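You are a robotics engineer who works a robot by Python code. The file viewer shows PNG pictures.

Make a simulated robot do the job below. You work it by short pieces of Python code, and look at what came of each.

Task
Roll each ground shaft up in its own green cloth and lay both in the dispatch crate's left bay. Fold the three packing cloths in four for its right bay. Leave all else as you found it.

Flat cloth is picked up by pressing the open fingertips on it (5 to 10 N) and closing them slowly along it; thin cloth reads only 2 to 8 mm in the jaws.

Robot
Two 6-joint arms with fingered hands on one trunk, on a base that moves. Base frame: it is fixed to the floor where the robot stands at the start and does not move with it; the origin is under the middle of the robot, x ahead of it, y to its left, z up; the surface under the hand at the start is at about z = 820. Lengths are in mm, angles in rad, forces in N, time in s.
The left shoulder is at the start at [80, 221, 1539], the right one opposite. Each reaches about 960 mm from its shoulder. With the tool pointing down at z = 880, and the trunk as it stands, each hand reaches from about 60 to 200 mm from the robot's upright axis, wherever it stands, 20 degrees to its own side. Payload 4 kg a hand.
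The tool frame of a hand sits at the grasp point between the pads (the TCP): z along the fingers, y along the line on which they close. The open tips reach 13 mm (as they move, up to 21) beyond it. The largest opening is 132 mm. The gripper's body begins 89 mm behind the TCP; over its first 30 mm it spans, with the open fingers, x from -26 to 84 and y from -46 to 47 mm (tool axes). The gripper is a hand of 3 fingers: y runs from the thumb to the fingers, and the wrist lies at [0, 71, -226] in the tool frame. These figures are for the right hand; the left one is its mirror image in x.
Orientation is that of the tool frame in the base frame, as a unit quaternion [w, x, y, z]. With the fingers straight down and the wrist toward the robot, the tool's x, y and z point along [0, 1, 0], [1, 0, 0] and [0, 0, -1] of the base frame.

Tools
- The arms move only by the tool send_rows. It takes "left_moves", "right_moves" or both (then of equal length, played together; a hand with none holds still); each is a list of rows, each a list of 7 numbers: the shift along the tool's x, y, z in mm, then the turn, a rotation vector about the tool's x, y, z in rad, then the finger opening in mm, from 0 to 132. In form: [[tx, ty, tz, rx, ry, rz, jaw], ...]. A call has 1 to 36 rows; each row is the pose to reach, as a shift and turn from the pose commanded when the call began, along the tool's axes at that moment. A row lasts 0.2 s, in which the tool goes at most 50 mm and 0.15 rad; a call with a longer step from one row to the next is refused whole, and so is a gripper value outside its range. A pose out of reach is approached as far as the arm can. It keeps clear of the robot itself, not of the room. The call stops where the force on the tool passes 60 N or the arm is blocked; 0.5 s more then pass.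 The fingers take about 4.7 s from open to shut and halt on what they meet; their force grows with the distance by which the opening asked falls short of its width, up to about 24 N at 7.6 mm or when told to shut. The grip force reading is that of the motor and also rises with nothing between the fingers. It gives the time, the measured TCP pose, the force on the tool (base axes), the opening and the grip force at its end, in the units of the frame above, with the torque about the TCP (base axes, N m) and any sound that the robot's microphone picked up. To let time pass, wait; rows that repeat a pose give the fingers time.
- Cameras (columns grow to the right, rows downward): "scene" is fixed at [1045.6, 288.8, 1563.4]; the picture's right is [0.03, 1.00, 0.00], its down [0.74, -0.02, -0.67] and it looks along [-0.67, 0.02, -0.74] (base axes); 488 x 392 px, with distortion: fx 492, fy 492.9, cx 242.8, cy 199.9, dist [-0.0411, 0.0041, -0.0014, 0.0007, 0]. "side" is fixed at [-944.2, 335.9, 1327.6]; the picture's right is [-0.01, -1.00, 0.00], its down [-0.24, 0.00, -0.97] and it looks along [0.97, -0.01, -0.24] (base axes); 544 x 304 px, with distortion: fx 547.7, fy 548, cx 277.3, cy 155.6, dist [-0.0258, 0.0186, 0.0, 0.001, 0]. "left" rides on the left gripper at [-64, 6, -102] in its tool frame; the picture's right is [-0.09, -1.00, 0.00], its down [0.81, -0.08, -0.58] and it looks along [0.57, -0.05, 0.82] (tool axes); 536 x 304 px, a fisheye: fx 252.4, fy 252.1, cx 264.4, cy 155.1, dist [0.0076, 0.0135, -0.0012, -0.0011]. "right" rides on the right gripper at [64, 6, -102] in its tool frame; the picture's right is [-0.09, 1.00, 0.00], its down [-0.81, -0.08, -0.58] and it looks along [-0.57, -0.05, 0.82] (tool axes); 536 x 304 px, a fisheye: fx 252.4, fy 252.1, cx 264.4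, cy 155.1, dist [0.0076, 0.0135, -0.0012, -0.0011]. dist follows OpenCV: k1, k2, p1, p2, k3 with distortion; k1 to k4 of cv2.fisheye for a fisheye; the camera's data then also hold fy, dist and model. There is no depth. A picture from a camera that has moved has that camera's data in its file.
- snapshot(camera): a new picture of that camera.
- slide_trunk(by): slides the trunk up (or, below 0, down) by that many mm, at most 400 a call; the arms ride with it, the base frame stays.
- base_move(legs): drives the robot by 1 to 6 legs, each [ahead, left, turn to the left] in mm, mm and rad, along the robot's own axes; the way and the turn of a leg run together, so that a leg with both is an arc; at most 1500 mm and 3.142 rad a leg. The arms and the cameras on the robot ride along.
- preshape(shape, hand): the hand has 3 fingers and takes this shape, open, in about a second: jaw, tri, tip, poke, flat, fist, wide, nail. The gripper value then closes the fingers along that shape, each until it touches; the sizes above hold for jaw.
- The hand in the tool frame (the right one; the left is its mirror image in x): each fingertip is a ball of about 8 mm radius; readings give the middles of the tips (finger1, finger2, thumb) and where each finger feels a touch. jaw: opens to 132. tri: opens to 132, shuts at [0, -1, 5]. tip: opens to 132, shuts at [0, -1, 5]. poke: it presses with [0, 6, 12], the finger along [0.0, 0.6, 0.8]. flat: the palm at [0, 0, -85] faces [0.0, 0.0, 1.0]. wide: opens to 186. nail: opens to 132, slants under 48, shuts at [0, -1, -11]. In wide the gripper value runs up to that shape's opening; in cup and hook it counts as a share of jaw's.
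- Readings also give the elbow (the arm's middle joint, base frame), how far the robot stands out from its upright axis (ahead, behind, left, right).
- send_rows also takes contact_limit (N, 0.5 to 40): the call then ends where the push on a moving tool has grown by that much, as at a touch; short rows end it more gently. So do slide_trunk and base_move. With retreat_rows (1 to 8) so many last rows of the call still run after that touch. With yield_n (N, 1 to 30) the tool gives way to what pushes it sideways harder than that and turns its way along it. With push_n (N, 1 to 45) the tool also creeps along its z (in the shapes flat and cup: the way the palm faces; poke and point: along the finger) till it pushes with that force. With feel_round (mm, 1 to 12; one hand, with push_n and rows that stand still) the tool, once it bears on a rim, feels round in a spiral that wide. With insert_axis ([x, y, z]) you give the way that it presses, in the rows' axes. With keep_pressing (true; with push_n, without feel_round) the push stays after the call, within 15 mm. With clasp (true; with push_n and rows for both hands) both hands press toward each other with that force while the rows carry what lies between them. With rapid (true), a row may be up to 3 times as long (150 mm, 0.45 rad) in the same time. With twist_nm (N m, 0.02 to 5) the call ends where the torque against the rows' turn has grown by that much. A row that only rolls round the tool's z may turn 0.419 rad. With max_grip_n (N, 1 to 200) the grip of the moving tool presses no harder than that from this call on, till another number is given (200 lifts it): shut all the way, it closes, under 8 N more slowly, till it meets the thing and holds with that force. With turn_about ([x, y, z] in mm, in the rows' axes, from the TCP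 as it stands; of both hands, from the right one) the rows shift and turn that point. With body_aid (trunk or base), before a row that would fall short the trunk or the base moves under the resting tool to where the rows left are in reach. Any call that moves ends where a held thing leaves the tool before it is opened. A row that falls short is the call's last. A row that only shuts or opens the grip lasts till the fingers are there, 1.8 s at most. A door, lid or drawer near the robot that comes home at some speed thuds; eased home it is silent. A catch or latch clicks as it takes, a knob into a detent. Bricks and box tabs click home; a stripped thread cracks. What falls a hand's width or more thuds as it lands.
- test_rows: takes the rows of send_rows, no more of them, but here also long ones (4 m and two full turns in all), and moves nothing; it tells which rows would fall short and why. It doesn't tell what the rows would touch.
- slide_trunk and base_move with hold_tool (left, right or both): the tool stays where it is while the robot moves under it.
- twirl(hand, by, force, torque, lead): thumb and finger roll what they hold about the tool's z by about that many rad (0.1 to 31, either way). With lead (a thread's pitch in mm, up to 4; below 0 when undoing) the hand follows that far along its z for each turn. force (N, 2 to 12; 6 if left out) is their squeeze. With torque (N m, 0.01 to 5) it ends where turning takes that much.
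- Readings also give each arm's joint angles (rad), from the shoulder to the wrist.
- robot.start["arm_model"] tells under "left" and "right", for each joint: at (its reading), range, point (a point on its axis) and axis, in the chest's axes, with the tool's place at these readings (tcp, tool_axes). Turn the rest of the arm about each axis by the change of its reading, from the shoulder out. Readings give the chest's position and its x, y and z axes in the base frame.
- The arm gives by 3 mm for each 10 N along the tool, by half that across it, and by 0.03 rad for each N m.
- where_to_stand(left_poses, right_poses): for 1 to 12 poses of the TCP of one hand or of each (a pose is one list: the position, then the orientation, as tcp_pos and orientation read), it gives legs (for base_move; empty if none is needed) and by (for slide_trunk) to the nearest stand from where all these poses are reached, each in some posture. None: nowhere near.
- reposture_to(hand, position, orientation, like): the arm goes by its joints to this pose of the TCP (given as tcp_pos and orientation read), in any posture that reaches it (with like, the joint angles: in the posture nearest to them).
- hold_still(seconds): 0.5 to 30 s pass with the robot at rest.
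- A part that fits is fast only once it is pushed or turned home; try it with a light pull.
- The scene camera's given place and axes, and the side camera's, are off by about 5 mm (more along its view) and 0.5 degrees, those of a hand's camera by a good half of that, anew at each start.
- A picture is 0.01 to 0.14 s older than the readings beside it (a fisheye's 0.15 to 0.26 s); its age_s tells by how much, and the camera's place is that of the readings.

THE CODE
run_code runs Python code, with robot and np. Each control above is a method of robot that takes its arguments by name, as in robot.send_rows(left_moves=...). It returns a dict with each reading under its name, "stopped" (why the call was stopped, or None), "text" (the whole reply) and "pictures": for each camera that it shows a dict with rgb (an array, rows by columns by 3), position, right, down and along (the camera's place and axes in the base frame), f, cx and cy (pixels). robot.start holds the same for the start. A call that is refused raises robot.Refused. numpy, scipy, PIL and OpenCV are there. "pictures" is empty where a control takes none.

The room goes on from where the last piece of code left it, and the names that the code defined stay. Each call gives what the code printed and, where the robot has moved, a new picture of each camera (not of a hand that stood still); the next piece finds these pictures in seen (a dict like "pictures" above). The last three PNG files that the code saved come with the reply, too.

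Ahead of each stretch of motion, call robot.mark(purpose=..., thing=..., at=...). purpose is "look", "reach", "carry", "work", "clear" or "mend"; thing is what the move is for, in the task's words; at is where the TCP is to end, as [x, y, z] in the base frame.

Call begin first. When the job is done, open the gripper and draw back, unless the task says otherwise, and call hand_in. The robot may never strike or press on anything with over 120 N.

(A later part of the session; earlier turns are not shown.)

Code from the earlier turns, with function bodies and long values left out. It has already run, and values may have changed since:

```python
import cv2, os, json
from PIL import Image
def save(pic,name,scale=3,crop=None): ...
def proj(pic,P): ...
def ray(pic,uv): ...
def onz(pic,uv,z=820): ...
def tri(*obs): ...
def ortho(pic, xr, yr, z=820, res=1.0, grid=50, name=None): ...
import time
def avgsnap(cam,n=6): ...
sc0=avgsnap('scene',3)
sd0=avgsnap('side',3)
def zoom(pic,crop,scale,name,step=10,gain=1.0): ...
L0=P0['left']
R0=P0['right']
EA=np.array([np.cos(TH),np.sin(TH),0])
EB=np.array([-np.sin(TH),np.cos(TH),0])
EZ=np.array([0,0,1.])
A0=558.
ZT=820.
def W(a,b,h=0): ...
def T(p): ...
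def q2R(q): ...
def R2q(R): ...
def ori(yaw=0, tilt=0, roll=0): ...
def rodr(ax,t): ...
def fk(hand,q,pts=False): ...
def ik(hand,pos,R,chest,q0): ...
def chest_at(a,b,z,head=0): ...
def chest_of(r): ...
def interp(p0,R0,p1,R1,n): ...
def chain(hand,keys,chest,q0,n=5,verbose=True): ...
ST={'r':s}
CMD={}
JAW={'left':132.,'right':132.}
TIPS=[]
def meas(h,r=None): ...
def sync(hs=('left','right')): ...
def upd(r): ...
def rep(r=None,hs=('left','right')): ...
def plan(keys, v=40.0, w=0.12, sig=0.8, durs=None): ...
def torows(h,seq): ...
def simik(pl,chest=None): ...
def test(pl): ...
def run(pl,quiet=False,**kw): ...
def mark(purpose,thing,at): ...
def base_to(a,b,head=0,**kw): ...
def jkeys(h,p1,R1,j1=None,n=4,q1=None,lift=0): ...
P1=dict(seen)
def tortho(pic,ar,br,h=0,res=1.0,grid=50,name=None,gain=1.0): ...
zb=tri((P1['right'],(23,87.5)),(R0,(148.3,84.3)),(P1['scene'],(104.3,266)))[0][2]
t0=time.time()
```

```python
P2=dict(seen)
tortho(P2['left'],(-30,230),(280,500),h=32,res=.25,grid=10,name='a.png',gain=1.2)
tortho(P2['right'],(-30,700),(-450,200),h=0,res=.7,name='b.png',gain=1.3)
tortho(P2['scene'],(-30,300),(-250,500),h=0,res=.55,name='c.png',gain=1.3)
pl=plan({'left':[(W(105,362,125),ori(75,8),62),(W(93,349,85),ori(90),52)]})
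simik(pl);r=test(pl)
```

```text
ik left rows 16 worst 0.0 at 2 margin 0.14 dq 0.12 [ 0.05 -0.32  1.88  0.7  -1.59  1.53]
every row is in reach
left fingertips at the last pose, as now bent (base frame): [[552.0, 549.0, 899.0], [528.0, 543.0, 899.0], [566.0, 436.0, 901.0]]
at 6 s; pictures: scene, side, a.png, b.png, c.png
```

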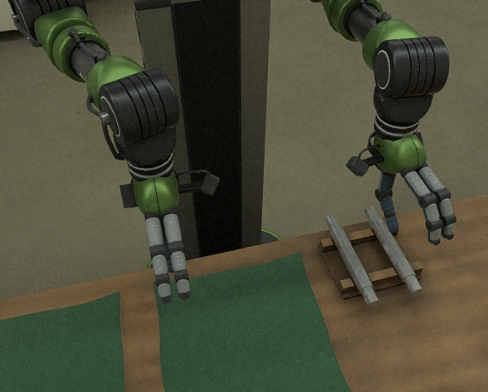

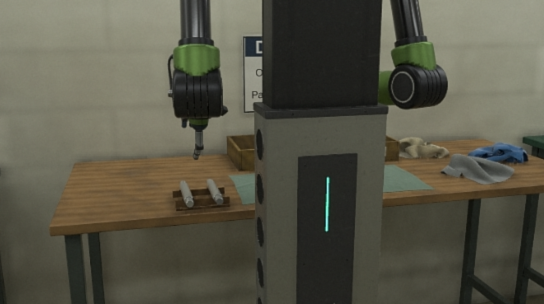

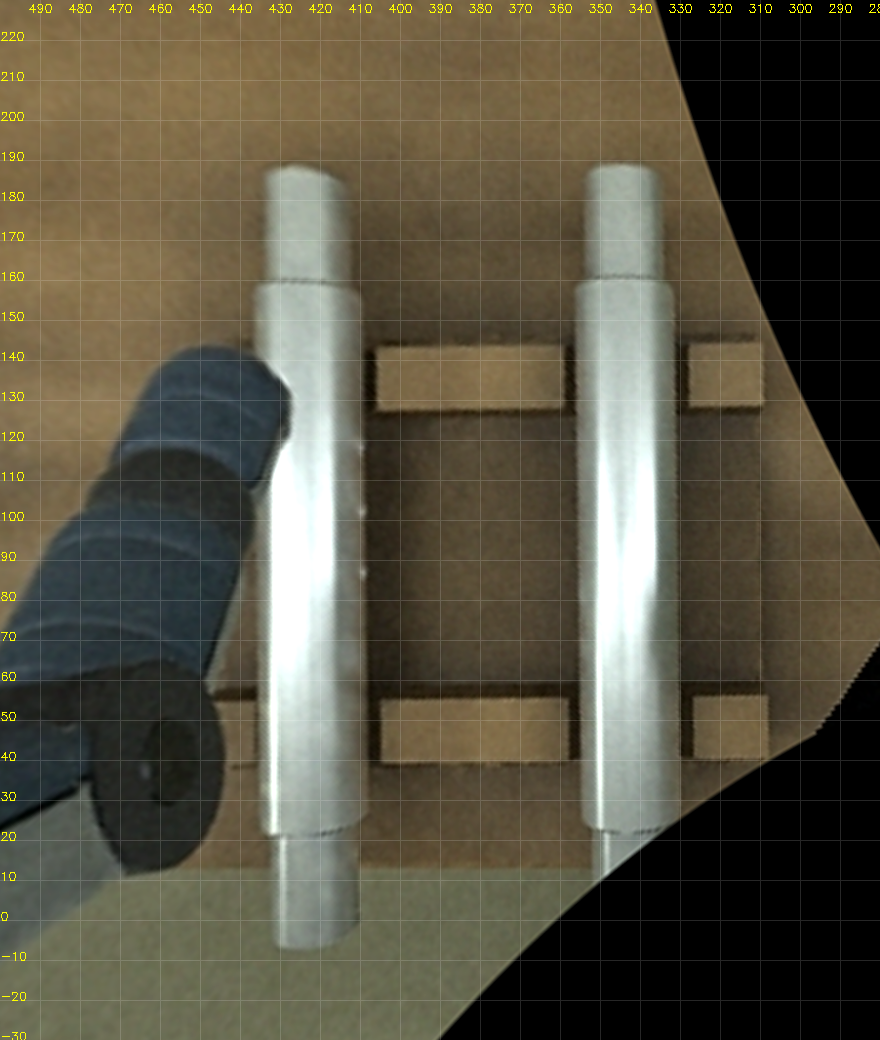

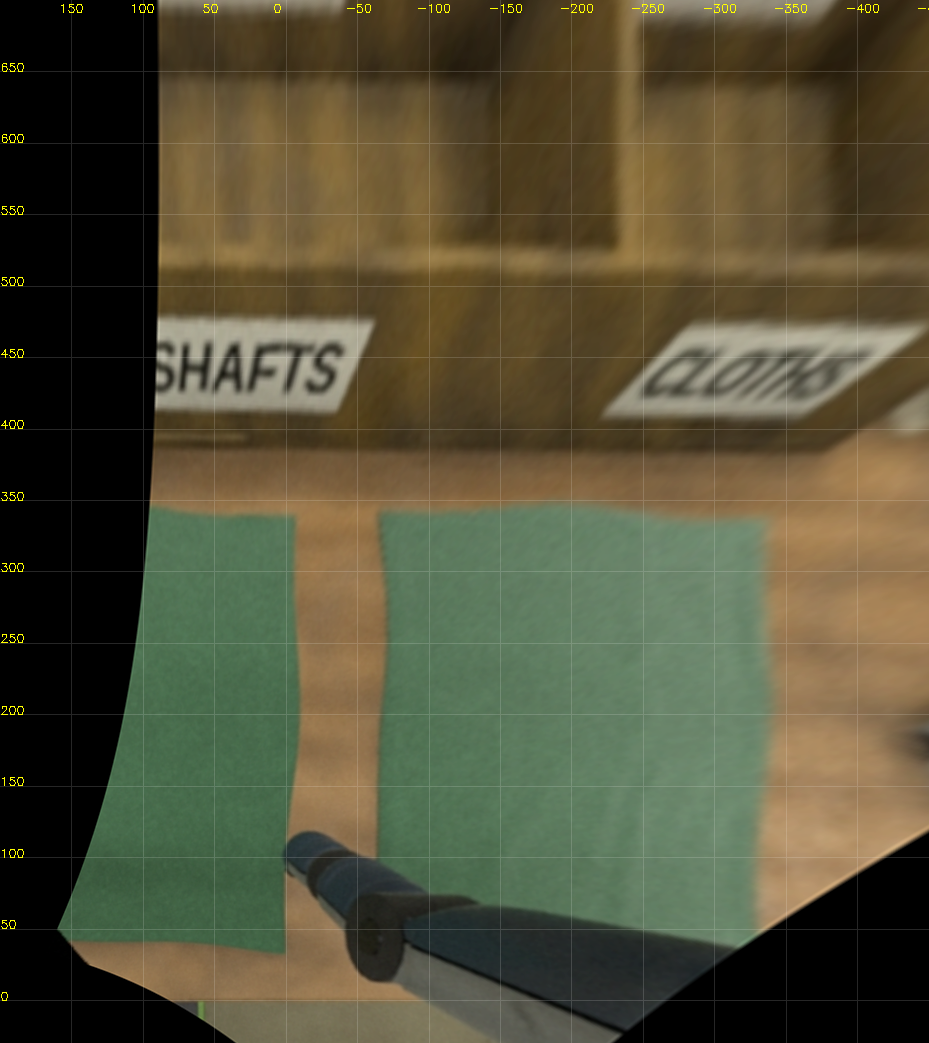

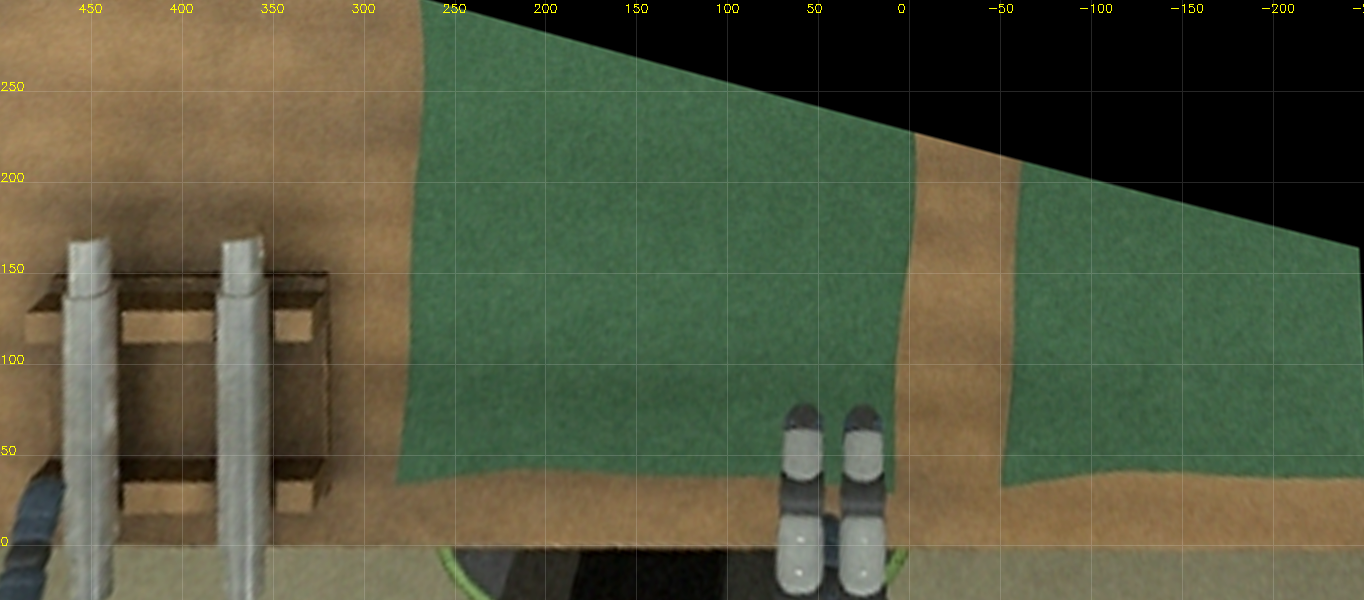

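```python
def low(pl):
    for h in pl: print('  min h',h,round(min(x[0][2] for x in pl[h])-ZT,1))
pl=plan({'left':[(W(105,358,130),ori(75,8),62),(W(92,343,85),ori(90),52)],
         'right':[(W(70,-35,140),ori(-75,8),60),(W(50,-55,115),ori(-90),45)]})
simik(pl);low(pl);r=test(pl)
if 'short' not in r['text']:
    mark('reach','ground shaft',W(92,343,85));r=run(pl)
    pL=robot.snapshot(camera='left')['pictures']['left']
    tortho(pL,(-30,230),(280,500),h=32,res=.25,grid=10,name='a.png',gain=1.2)
    print(TIPS[-2:])
```

```text
ik left rows 18 worst 0.0 at 0 margin 0.13 dq 0.1 [ 0.02 -0.32  1.88  0.7  -1.58  1.55]
 ik right rows 18 worst 0.0 at 4 margin 0.08 dq 0.09 [ 0.4  -0.39  2.02  0.67 -1.87  1.3 ]
  min h left 85.0
  min h right 115.0
every row is in reach
left fingertips at the last pose, as now bent (base frame): [[552.0, 543.0, 900.0], [529.0, 537.0, 900.0], [567.0, 430.0, 901.0]]
right fingertips at the last pose, as now bent (base frame): [[634.0, 19.0, 930.0], [610.0, 14.0, 930.0], [588.0, 161.0, 931.0]]
t 10.8 stopped: None
  left abh [ 93.6 344.3  84.5] F [-0.4  0.9 -0.2] open 52.0 grip 0.1 q [ 0.02 -0.33  1.89  0.7  -1.57  1.55]
  right abh [ 51.4 -54.5 115.3] F [0.1 0.1 0.2] open 45.2 grip 0.0 q [ 0.41 -0.4   2.03  0.66 -1.88  1.29]
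  | left joints allow a turn about the tool's z of: [0.698, -1.222] | right joints allow a turn about the tool's z of: [0.0, -0.175]
[('left', 'jaw', 52.0, [[-12.0, 33.8, 5.2], [11.4, 34.6, 5.1], [0.7, -35.3, 4.0]]), ('right', 'jaw', 45.2, [[12.0, 30.9, 5.0], [-12.1, 31.6, 4.6], [0.4, -32.2, 3.7]])]
at 11 s; pictures: scene, right, left, side, a.png
```

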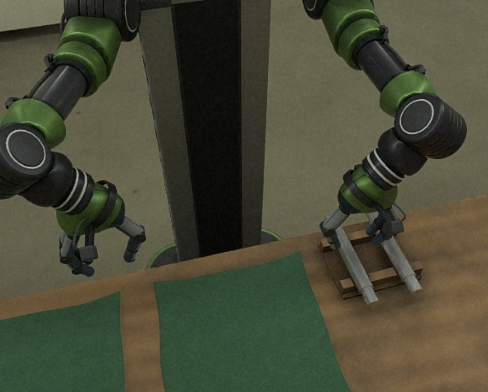

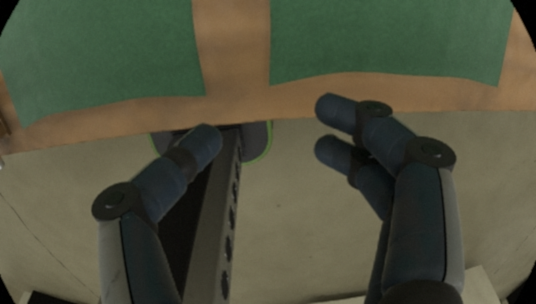

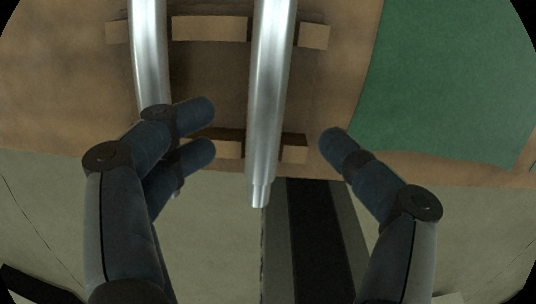

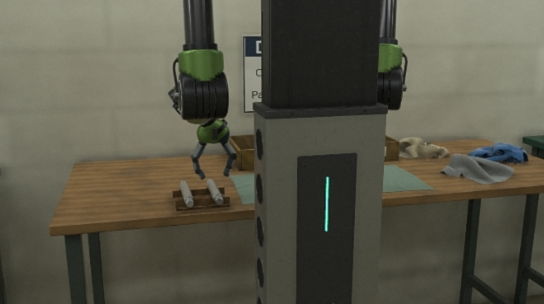

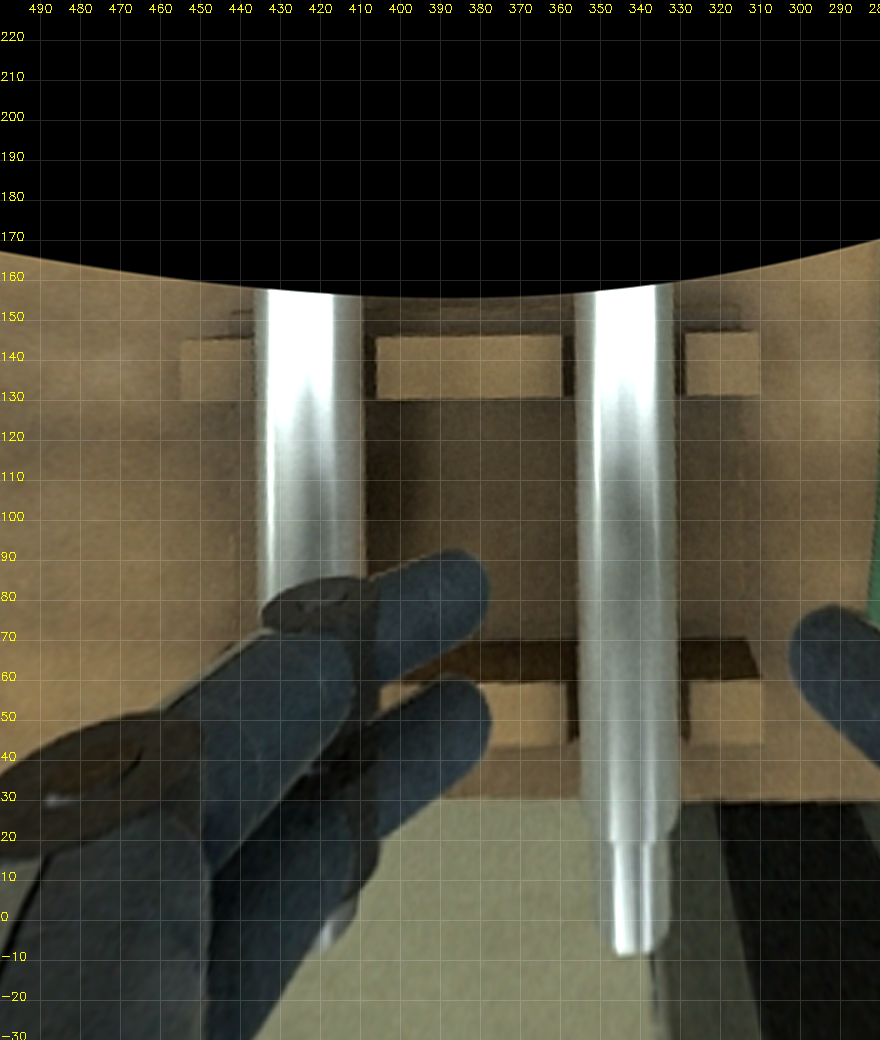

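```python
P3=dict(seen)
zoom(P3['scene'],(0,150,200,300),6,'b.png',gain=1.5,step=20)
mark('reach','ground shaft',W(92,343,35))
pl=plan({'left':[(W(91,342.5,35),ori(90),42)]},v=15)
r=run(pl,contact_limit=10)
if not r['stopped']:
    pl=plan({'left':[(None,None,8)]},sig=0);pl['left']+=pl['left'][-1:]*2
    r=run(pl)
    print(r['text'])
```

```text
t 13.6 stopped: None
  left abh [ 91.7 343.7  34.8] F [-0.4  0.3 -0.5] open 41.0 grip 0.1 q [ 0.01 -0.31  1.73  0.7  -1.46  1.46]
  | left joints allow a turn about the tool's z of: [1.047, -1.222]
t 16.4 stopped: None
  left abh [ 92.3 343.6  33.9] F [-0.7  0.2  0.2] open 24.5 grip 23.8 q [ 0.01 -0.31  1.73  0.7  -1.46  1.46]
  | left_mean force: [-0.53, 0.17, -0.27] | left_touch: [[-12.4, 12.8, 3.8], [10.9, 12.7, 4.1], [0.0, -11.4, 2.2]] | right_mean force: [0.07, 0.07, 0.33] | left joints allow a turn about the tool's z of: [1.047, -1.222]
time: 16.4
left_tcp_pos: [553.0, 485.0, 853.9]
left_orientation: [0.0, -0.118, 0.993, 0.002]
left_contact_force: [-0.7, 0.0, 0.2]
left_mean force: [-0.53, 0.17, -0.27]
left_moment: [0.04, -0.1, 0.04]
left_opening: 24.5
left_gripper_force: 23.8
left_shape: jaw
left_fingertips: [[-11.9, 18.9, 5.1], [12.2, 19.4, 4.3], [0.8, -17.1, 2.1]]
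left_touch: [[-12.4, 12.8, 3.8], [10.9, 12.7, 4.1], [0.0, -11.4, 2.2]]
left_joint angles: [0.014, -0.312, 0.0, 1.728, 0.7, -1.459, 1.463]
left_elbow: [214.0, 472.0, 1170.0]
right_tcp_pos: [605.4, 88.6, 934.8]
right_orientation: [0.002, 0.993, 0.116, -0.001]
right_contact_force: [0.1, 0.0, 0.4]
right_mean force: [0.07, 0.07, 0.33]
right_moment: [-0.01, 0.01, 0.01]
right_opening: 45.2
right_gripper_force: 0.0
right_shape: jaw
right_fingertips: [[12.0, 30.9, 5.0], [-12.1, 31.6, 4.6], [0.4, -32.2, 3.7]]
right_joint angles: [0.412, -0.403, 0.0, 2.032, 0.661, -1.874, 1.286]
right_elbow: [283.0, 81.0, 1179.0]
left joints allow a turn about the tool's z of: [1.047, -1.222]
trunk travel left (down, up): [-791.0, 49.0]
robot x, y, heading: [260.1, 256.4, 0.236]
stands out: [420.0, 290.0, 290.0, 380.0]
chest position: [265.0, 257.8, 1538.7]
chest axes: [[0.9727, 0.232, -0.0008], [-0.232, 0.9727, -0.0001], [0.0008, 0.0002, 1.0]]
at 16 s; pictures: scene, left, side, b.png
```

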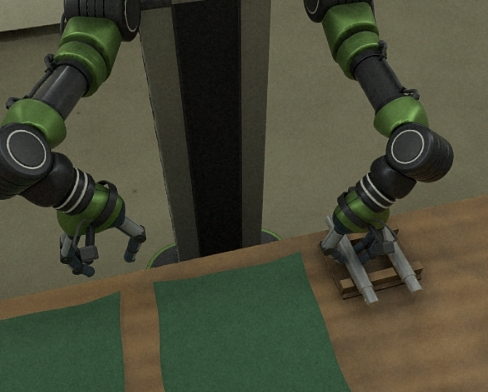

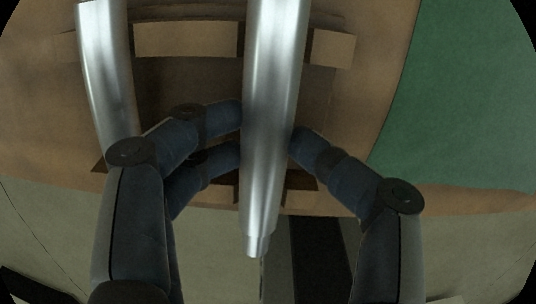

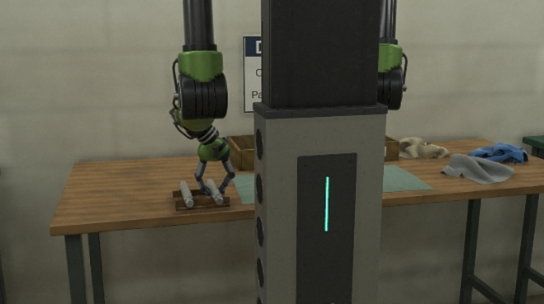

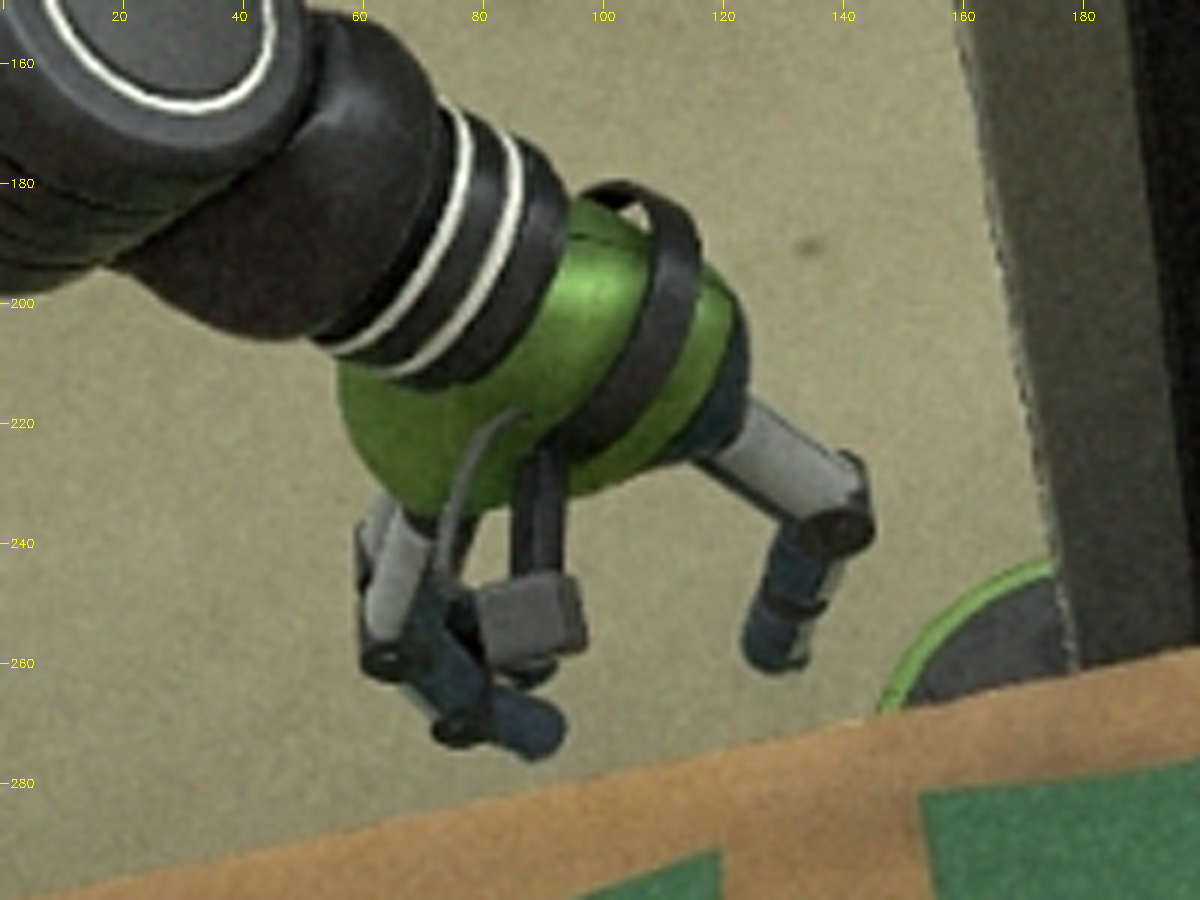

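```python
pl=plan({'left':[(W(91,342.5,85),ori(90)),(W(115,240,90),ori(45,2)),(W(130,134,60),ori(0,3)),(W(130,132,30),ori(0,3))]},v=[20,35,35,15])
simik(pl);low(pl);r=test(pl)
if 'short' not in r['text']:
    mark('carry','ground shaft',W(130,132,16));r=run(pl);print(r['left_moment'],r.get('left_touch'))
```

```text
ik left rows 21 worst 0.0 at 20 margin 0.03 dq 0.08 [-0.67  0.23  1.15  0.4  -1.89  0.69]
  min h left 30.0
every row is in reach
left fingertips at the last pose, as now bent (base frame): [[661.0, 282.0, 846.0], [655.0, 305.0, 847.0], [623.0, 285.0, 847.0]]
t 21.1 stopped: None
  left abh [131.  132.3  29.4] F [ 0.5  1.1 -7.6] open 24.2 grip 24.1 q [-0.67  0.22  1.16  0.41 -1.89  0.7 ]
  | left_touch: [[-11.2, 13.2, 5.2], [10.4, 12.4, 3.9], [-0.5, -12.3, 3.2]] | left joints allow a turn about the tool's z of: [3.84, -2.269]
[-0.19, 0.04, 0.05] [[-11.2, 13.2, 5.2], [10.4, 12.4, 3.9], [-0.5, -12.3, 3.2]]
at 21 s; pictures: scene, left, side
```

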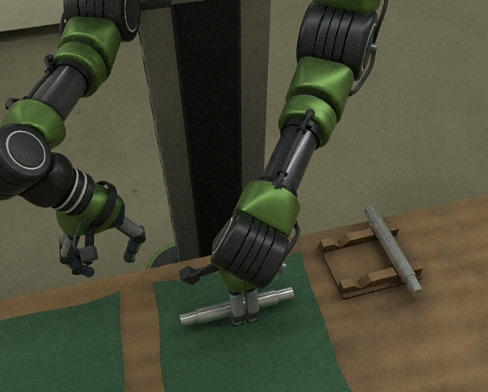

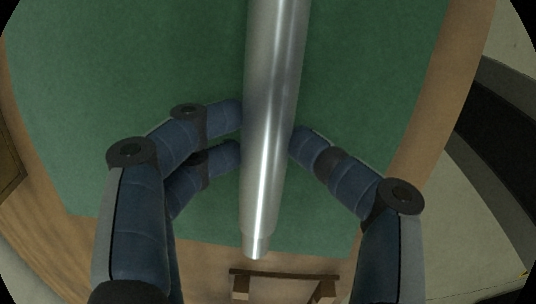

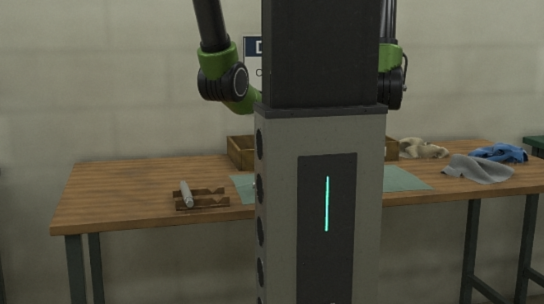

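```python
pl=plan({'left':[(W(130,132,11),ori(0,3))]},v=2.5,sig=0)
r=run(pl,contact_limit=5);print(r['left_moment'],r.get('left_touch'))
```

```text
t 23.2 stopped: stopped in row 8 (left hand): the force on the tool changed by as much as was asked; the commanded pose now lies on the row's line, as far along as the tool got
  left abh [131.7 131.7  17.6] F [ 0.7  2.  -5.2] open 23.5 grip 24.1 q [-0.67  0.23  1.11  0.4  -1.85  0.68]
  | left_touch: [[-12.5, 13.1, 4.4], [10.8, 12.8, 4.2], [-0.3, -12.4, 3.5]] | left joints allow a turn about the tool's z of: [3.84, -2.269] | stopped in row 8 (left hand): the force on the tool changed by as much as was asked; the commanded pose now lies on the row's line, as far along as the tool got
[-0.29, 0.04, 0.04] [[-12.5, 13.1, 4.4], [10.8, 12.8, 4.2], [-0.3, -12.4, 3.5]]
at 23 s; pictures: scene, left, side
```

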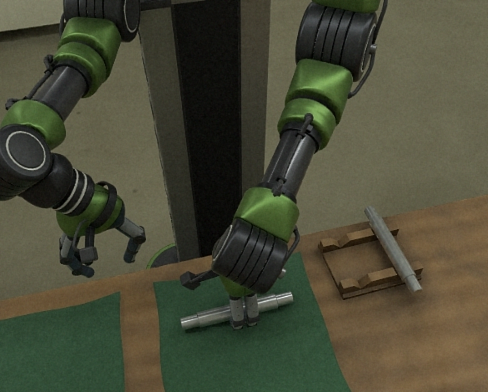

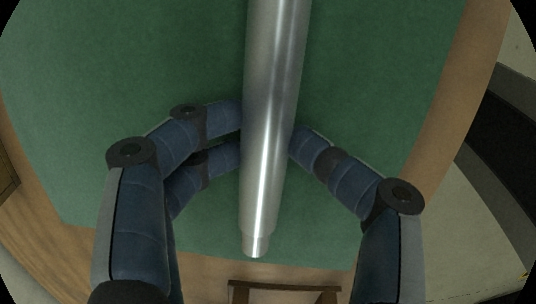

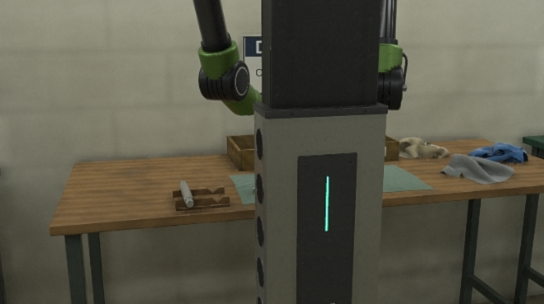

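```python
mark('clear','ground shaft',W(130,132,65))
p0,R0_=CMD['left']
pl=plan({'left':[(p0-EZ*1.5,ori(0,3),17),(None,None,30),(None,None,42),(W(128,133,66),ori(3,5),42)]},v=[5,5,5,18],sig=.4)
simik(pl);r=run(pl)
mark('reach','green cloth',W(50,240,45))
pl=plan({'left':[(W(85,200,80),ori(50,3),38),(W(49,240,48),ori(90),34)],
         'right':[(W(49,-5,85),ori(-90),40),(W(47,32,48),ori(-90),34)]})
simik(pl);low(pl);r=test(pl)
if 'short' not in r['text']: r=run(pl)
def snap(*c):
    o={k:robot.snapshot(camera=k)['pictures'][k] for k in c};return o
S=snap('left','right','scene')
def side2(ims,name,axis=1): Image.fromarray(np.concatenate(ims,axis)).save(name)
side2([tortho(S['left'],(0,160),(150,330),res=.3,grid=10,gain=1.3),tortho(S['right'],(0,160),(-50,130),res=.3,grid=10,gain=1.3)],'a.png')
```

```text
ik left rows 11 worst 0.0 at 8 margin 0.05 dq 0.09 [-0.67  0.16  1.35  0.43 -1.96  0.8 ]
t 26.5 stopped: None
  left abh [126.9 133.4  65.5] F [ 0.5  0.9 -1.4] open 42.0 grip 0.0 q [-0.68  0.15  1.36  0.42 -1.96  0.8 ]
  | left joints allow a turn about the tool's z of: [0.0, -2.094]
 ik left rows 16 worst 0.0 at 15 margin 0.05 dq 0.09 [-0.43 -0.37  1.81  0.68 -1.2   1.82]
 ik right rows 16 worst 0.0 at 14 margin 0.14 dq 0.03 [ 0.03 -0.43  1.85  0.7  -1.48  1.45]
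  min h left 48.0
  min h right 48.0
right hand would fall short: row 4, 5, 6, 7, 8, 9, 10, 11, 12, 13, 14, 15, 16 (row 4: the arm would meet the robot's body; short by 11.0 mm and 0.0 rad; another posture of the arm reaches the last pose; with body_aid the robot looks for a place from which the rows are in reach)
left fingertips at the last pose, as now bent (base frame): [[539.0, 407.0, 862.0], [516.0, 401.0, 862.0], [541.0, 345.0, 862.0]]
right fingertips at the last pose, as now bent (base frame): [[601.0, 145.0, 863.0], [578.0, 139.0, 863.0], [575.0, 204.0, 863.0]]
at 27 s; pictures: scene, left, side, a.png
```

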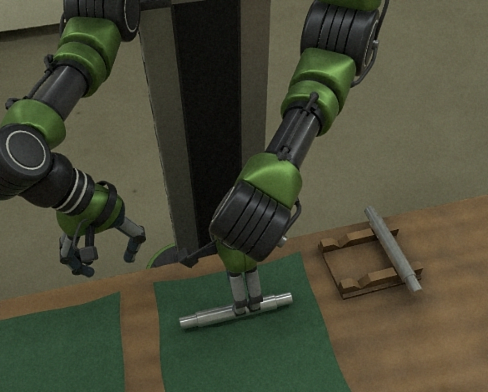

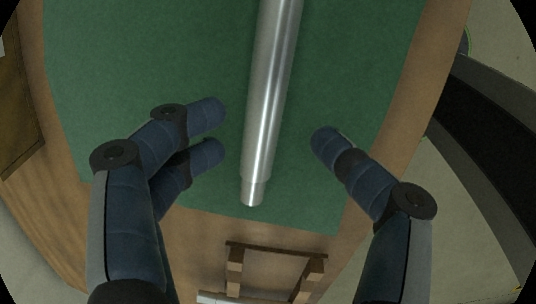

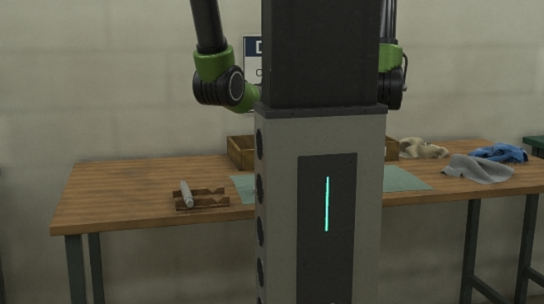

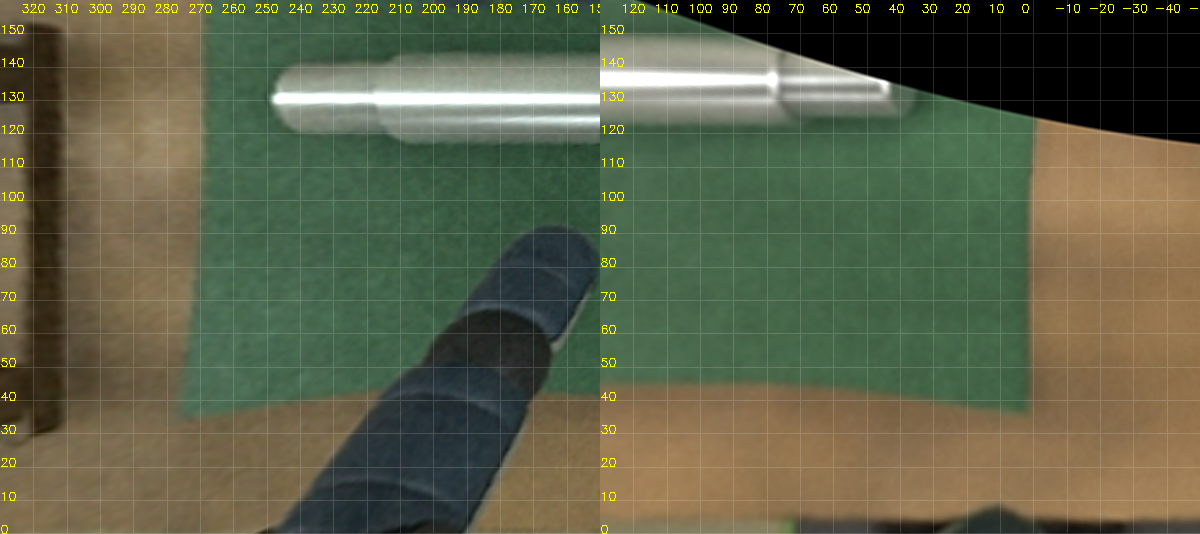

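```python
pl=plan({'left':[(W(85,200,80),ori(50,3),38),(W(51,242,48),ori(90),34)]})
r=run(pl)
pl=plan({'right':[(W(49,0,85),ori(-90),38),(W(50,31,48),ori(-90),34)]},v=25)
r=test(pl)
if 'short' not in r['text']: r=run(pl)
S=snap('left','right','scene')
side2([tortho(S['left'],(0,160),(150,330),res=.3,grid=10,gain=1.3,h=1),tortho(S['right'],(0,160),(-50,130),res=.3,grid=10,gain=1.3,h=1)],'a.png')
```

```text
t 30.2 stopped: None
  left abh [ 50.8 243.4  47.7] F [-0.4  0.1 -0.5] open 35.2 grip 0.1 q [-0.43 -0.38  1.81  0.68 -1.2   1.82]
  | left joints allow a turn about the tool's z of: [1.396, -0.698]
right hand would fall short: row 2, 3, 4, 5, 6, 7 (row 2: the arm would meet the robot's body; short by 9.0 mm and 0.0 rad; another posture of the arm reaches the last pose; with body_aid the robot looks for a place from which the rows are in reach)
right fingertips at the last pose, as now bent (base frame): [[604.0, 145.0, 863.0], [581.0, 139.0, 863.0], [578.0, 203.0, 863.0]]
at 30 s; pictures: scene, left, side, a.png
```

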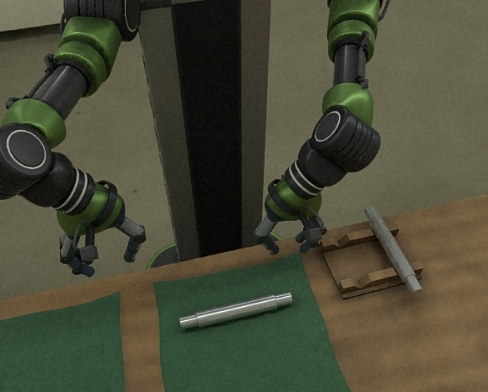

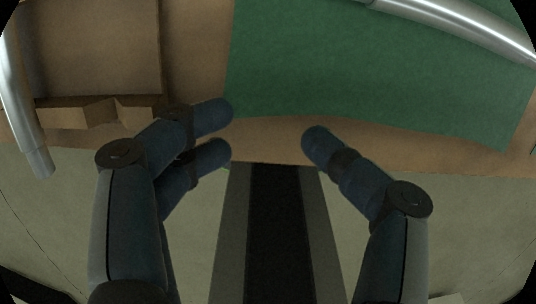

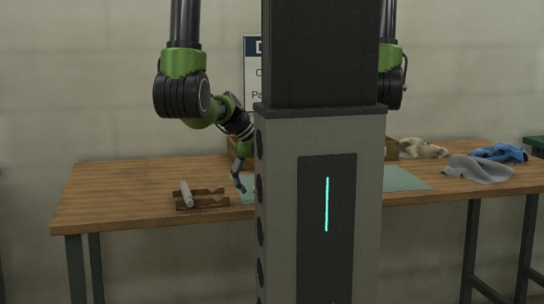

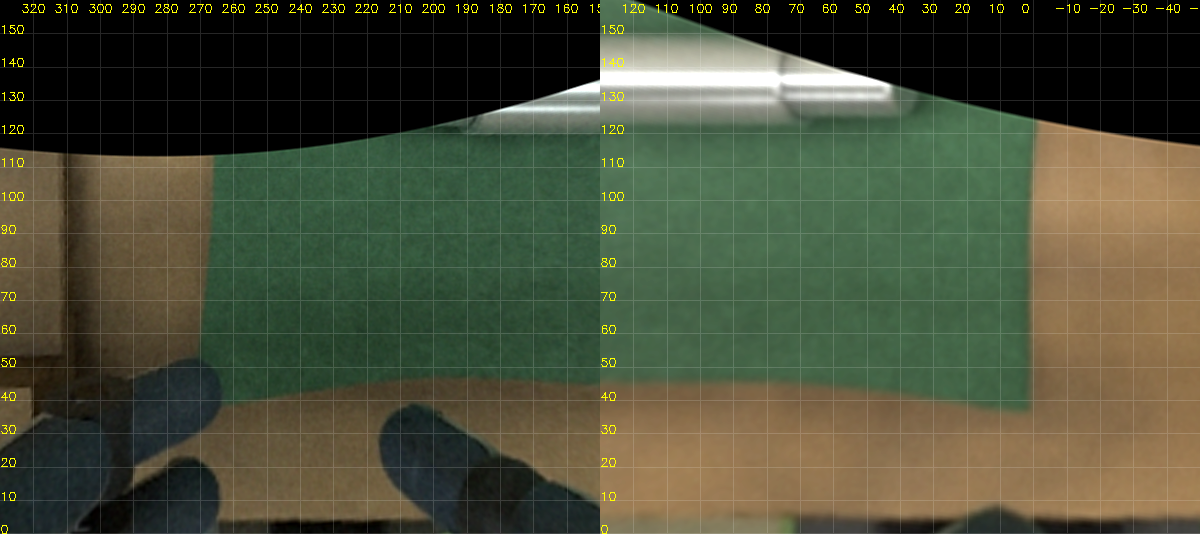

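```python
for keys in ([(W(85,0,85),ori(-90),38),(W(80,31,55),ori(-90),36),(W(52,31,35),ori(-90),34),(W(52,31,12),ori(-90),34)],
             [(W(65,0,85),ori(-90),38),(W(53,31,48),ori(-90),34),(W(53,31,12),ori(-90),34)],
             [(W(55,0,85),ori(-80),38),(W(53,31,48),ori(-80),34),(W(53,31,12),ori(-80),34)]):
    pl=plan({'right':keys},v=20);r=test(pl)
    q=np.array(ST['r']['right_joint angles']);ch=chest_of(ST['r']);o=[]
    for p,R,j in pl['right']:
        q,e,m=ik('right',p,R,ch,q);o.append(fk('right',q,True)[2][3].round().tolist())
    print(o)
```

```text
every row is in reach
right fingertips at the last pose, as now bent (base frame): [[606.0, 145.0, 827.0], [583.0, 139.0, 827.0], [580.0, 204.0, 827.0]]
[[-25.0, -179.0, -361.0], [-24.0, -185.0, -362.0], [-22.0, -193.0, -363.0], [-18.0, -200.0, -364.0], [-15.0, -207.0, -366.0], [-14.0, -212.0, -366.0], [-16.0, -216.0, -366.0], [-21.0, -218.0, -364.0], [-30.0, -218.0, -362.0], [-33.0, -218.0, -361.0], [-31.0, -218.0, -362.0], [-30.0, -218.0, -362.0]]
every row is in reach
right fingertips at the last pose, as now bent (base frame): [[607.0, 145.0, 827.0], [584.0, 140.0, 827.0], [581.0, 204.0, 827.0]]
[[-25.0, -179.0, -361.0], [-28.0, -184.0, -360.0], [-31.0, -192.0, -360.0], [-32.0, -200.0, -361.0], [-34.0, -206.0, -361.0], [-37.0, -212.0, -360.0], [-38.0, -216.0, -360.0], [-34.0, -218.0, -361.0], [-30.0, -218.0, -362.0], [-29.0, -218.0, -362.0]]
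every row is in reach
right fingertips at the last pose, as now bent (base frame): [[612.0, 149.0, 827.0], [590.0, 139.0, 827.0], [576.0, 202.0, 827.0]]
[[-25.0, -179.0, -361.0], [-28.0, -184.0, -361.0], [-30.0, -192.0, -361.0], [-30.0, -201.0, -361.0], [-30.0, -208.0, -362.0], [-29.0, -213.0, -362.0], [-27.0, -218.0, -363.0], [-23.0, -219.0, -364.0], [-19.0, -219.0, -365.0], [-18.0, -219.0, -365.0]]
at 30 s; pictures: scene, side
```

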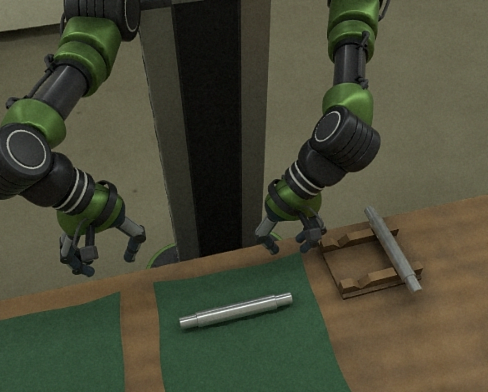

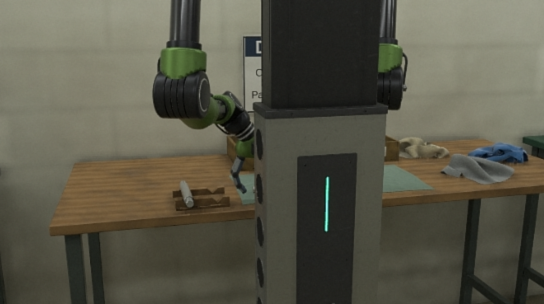

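```python
pl=plan({'right':[(W(72,0,85),ori(-90),38),(W(58,30,50),ori(-90),34),(W(54,30.5,20),ori(-90),34)],
         'left':[(W(52,241,44),ori(90),34),(W(54,239,34),ori(90),34),(W(54,238,20),ori(90),34)]},v=[25,20,12])
r=test(pl)
if 'short' not in r['text']:
    mark('reach','green cloth',W(54,238,14));r=run(pl)
    def hold(hs,n,j=None): return {h:[(CMD[h][0],CMD[h][1],JAW[h] if j is None else j)]*n for h in hs}
    r=run(hold(('left','right'),8),push_n=7)
    print(r['text'])
```

```text
every row is in reach
left fingertips at the last pose, as now bent (base frame): [[545.0, 402.0, 834.0], [522.0, 396.0, 834.0], [545.0, 349.0, 835.0]]
right fingertips at the last pose, as now bent (base frame): [[608.0, 145.0, 835.0], [585.0, 139.0, 835.0], [582.0, 204.0, 835.0]]
t 32.6 stopped: None
  right abh [55.2 30.9 19.9] F [ 0.3 -0.1  0. ] open 34.8 grip 0.1 q [ 0.04 -0.39  1.74  0.7  -1.42  1.4 ]
  left abh [ 53.1 239.5  19.6] F [-0.7  0.3  0. ] open 35.2 grip 0.0 q [-0.44 -0.34  1.71  0.7  -1.13  1.77]
  | left joints allow a turn about the tool's z of: [1.571, -0.698] | right joints allow a turn about the tool's z of: [1.047, -1.222]
t 34.9 stopped: None
  left abh [ 53.6 239.4  15.1] F [-0.1  1.8  7.8] open 34.5 grip 0.1 q [-0.44 -0.34  1.69  0.7  -1.12  1.76]
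  right abh [55.5 30.9 15.6] F [-1.6 -0.   9.3] open 32.2 grip 0.1 q [ 0.04 -0.39  1.72  0.71 -1.42  1.39]
  | left_mean force: [-0.93, 1.13, 5.85] | right_mean force: [-0.12, 0.01, 5.66] | left joints allow a turn about the tool's z of: [1.745, -0.698] | right joints allow a turn about the tool's z of: [1.047, -1.222]
time: 34.9
left_tcp_pos: [539.5, 374.6, 835.1]
left_orientation: [0.003, -0.115, 0.993, 0.0]
left_contact_force: [-0.5, 1.7, 7.8]
left_mean force: [-0.93, 1.13, 5.85]
left_moment: [0.01, -0.07, 0.0]
left_opening: 34.5
left_gripper_force: 0.1
left_shape: jaw
left_fingertips: [[-12.6, 25.4, 5.5], [12.4, 24.6, 4.9], [0.1, -25.9, 4.0]]
left_joint angles: [-0.438, -0.339, 0.0, 1.688, 0.702, -1.121, 1.761]
left_elbow: [204.0, 509.0, 1173.0]
right_tcp_pos: [589.6, 172.2, 835.6]
right_orientation: [0.0, 0.993, 0.116, 0.0]
right_contact_force: [-1.6, -0.4, 9.3]
right_mean force: [-0.12, 0.01, 5.66]
right_moment: [-0.01, -0.03, -0.02]
right_opening: 32.2
right_gripper_force: 0.1
right_shape: jaw
right_fingertips: [[12.5, 24.5, 6.1], [-11.7, 25.4, 5.8], [0.6, -25.0, 3.7]]
right_joint angles: [0.038, -0.387, 0.0, 1.724, 0.707, -1.415, 1.391]
right_elbow: [288.0, 41.0, 1177.0]
left joints allow a turn about the tool's z of: [1.745, -0.698]
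right joints allow a turn about the tool's z of: [1.047, -1.222]
trunk travel left (down, up): [-791.0, 49.0]
robot x, y, heading: [260.1, 256.4, 0.236]
stands out: [390.0, 290.0, 330.0, 300.0]
chest position: [263.3, 257.7, 1538.8]
chest axes: [[0.9727, 0.2319, 0.0004], [-0.2319, 0.9727, -0.0002], [-0.0004, 0.0001, 1.0]]
at 35 s; pictures: scene, right, left, side
```

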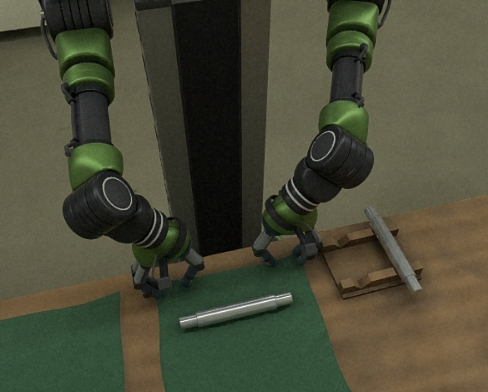

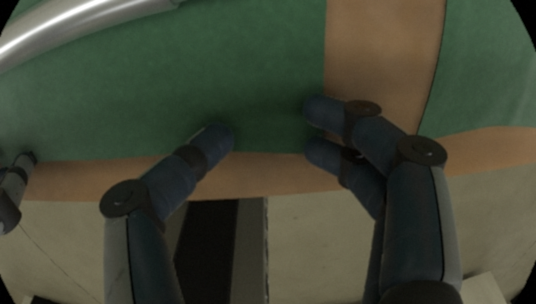

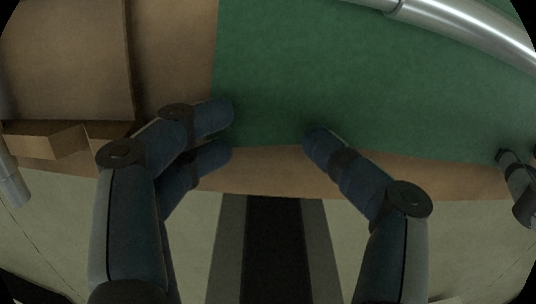

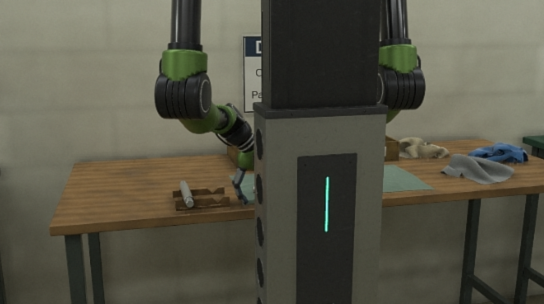

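```python
def pinch(hs,shift=None,n=None,push=7,extra=3,quiet=False):
    shift=shift or {}
    j0=max(JAW[h] for h in hs);n=n or max(1,int(j0//3.7))
    pl={}
    for h in hs:
        p,R=CMD[h];sh=shift.get(h,0)
        pl[h]=[(p+R[:,1]*sh*t,R,JAW[h]*(1-t)) for t in np.linspace(0,1,n+1)[1:]];pl[h]+=pl[h][-1:]*extra
    return run(pl,push_n=push,quiet=quiet)
mark('work','green cloth',W(54,226,15))
r=pinch(('left','right'),{'left':-13,'right':-13})
S=snap('left','right','scene')
def two(S,name,crop=(130,40,410,230),sc=3,gain=1.5):
    ims=[cv2.resize(np.clip(S[k]['rgb'][crop[1]:crop[3],crop[0]:crop[2]]*gain,0,255).astype(np.uint8),None,fx=sc,fy=sc,interpolation=cv2.INTER_CUBIC) for k in('left','right')]
    side2(ims,name)
two(S,'a.png')
```

```text
t 36.1 stopped: stopped in row 4 (left hand): the held thing left the tool; the commanded pose is now the measured one
  left abh [ 53.3 235.7  14.3] F [-0.3  0.3  3.6] open 18.0 grip 0.0 q [-0.45 -0.34  1.68  0.7  -1.11  1.77]
  right abh [55.8 34.  14.7] F [-0.6 -1.3  6.4] open 17.5 grip 0.0 q [ 0.02 -0.39  1.72  0.71 -1.4   1.4 ]
  | left joints allow a turn about the tool's z of: [1.745, -0.698] | right joints allow a turn about the tool's z of: [1.047, -1.222] | stopped in row 4 (left hand): the held thing left the tool; the commanded pose is now the measured one
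at 37 s; pictures: scene, right, left, side, a.png
```

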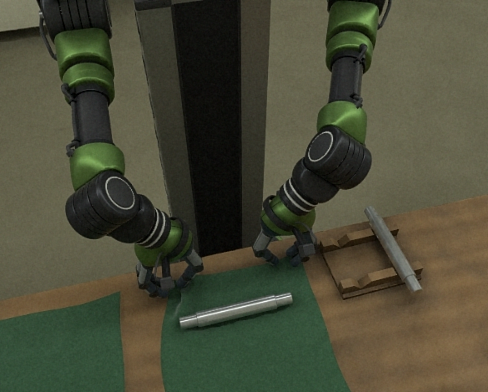

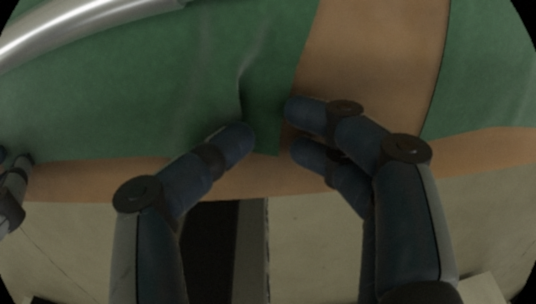

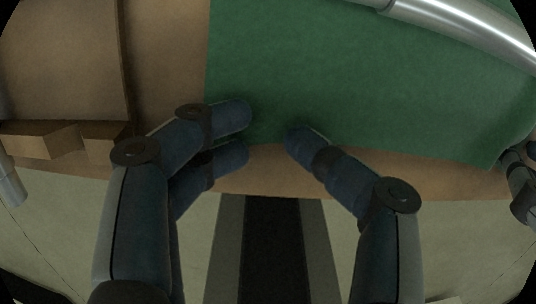

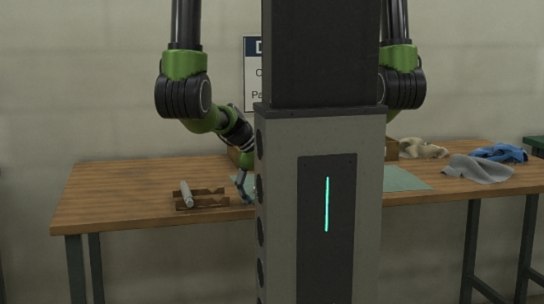

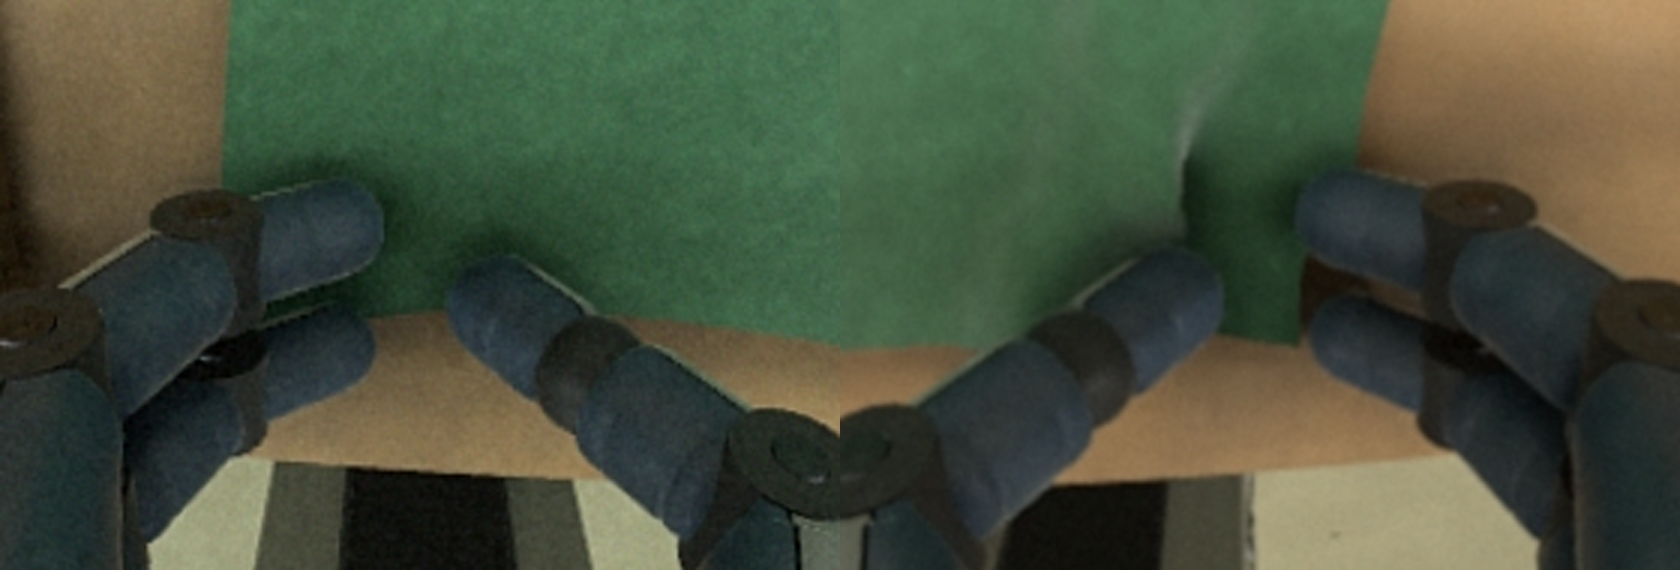

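```python
JAW['left']=18.;JAW['right']=17.5
print(ST['r']['left_fingertips'],ST['r']['right_fingertips'])
r=pinch(('right',),{'right':-6},push=8)
print(r.get('right_touch'),r['right_fingertips'])
S=snap('left','right','scene');two(S,'a.png')
```

```text
[[-12.3, 15.2, 5.0], [11.5, 14.9, 3.6], [0.6, -15.7, 2.8]] [[12.4, 15.8, 4.9], [-12.7, 16.1, 5.6], [0.2, -14.5, 2.8]]
t 38.7 stopped: None
  right abh [55.7 41.  15. ] F [-0.6  1.1  6.7] open 0.0 grip 24.4 q [-0.01 -0.39  1.72  0.71 -1.38  1.43]
  | left_mean force: [-0.84, 1.28, 7.26] | right_mean force: [-0.72, 1.43, 8.14] | right joints allow a turn about the tool's z of: [1.047, -1.222]
None [[11.3, 1.4, 5.2], [-11.6, 2.7, 4.7], [-0.2, -4.7, 1.7]]
at 39 s; pictures: scene, right, side, a.png
```

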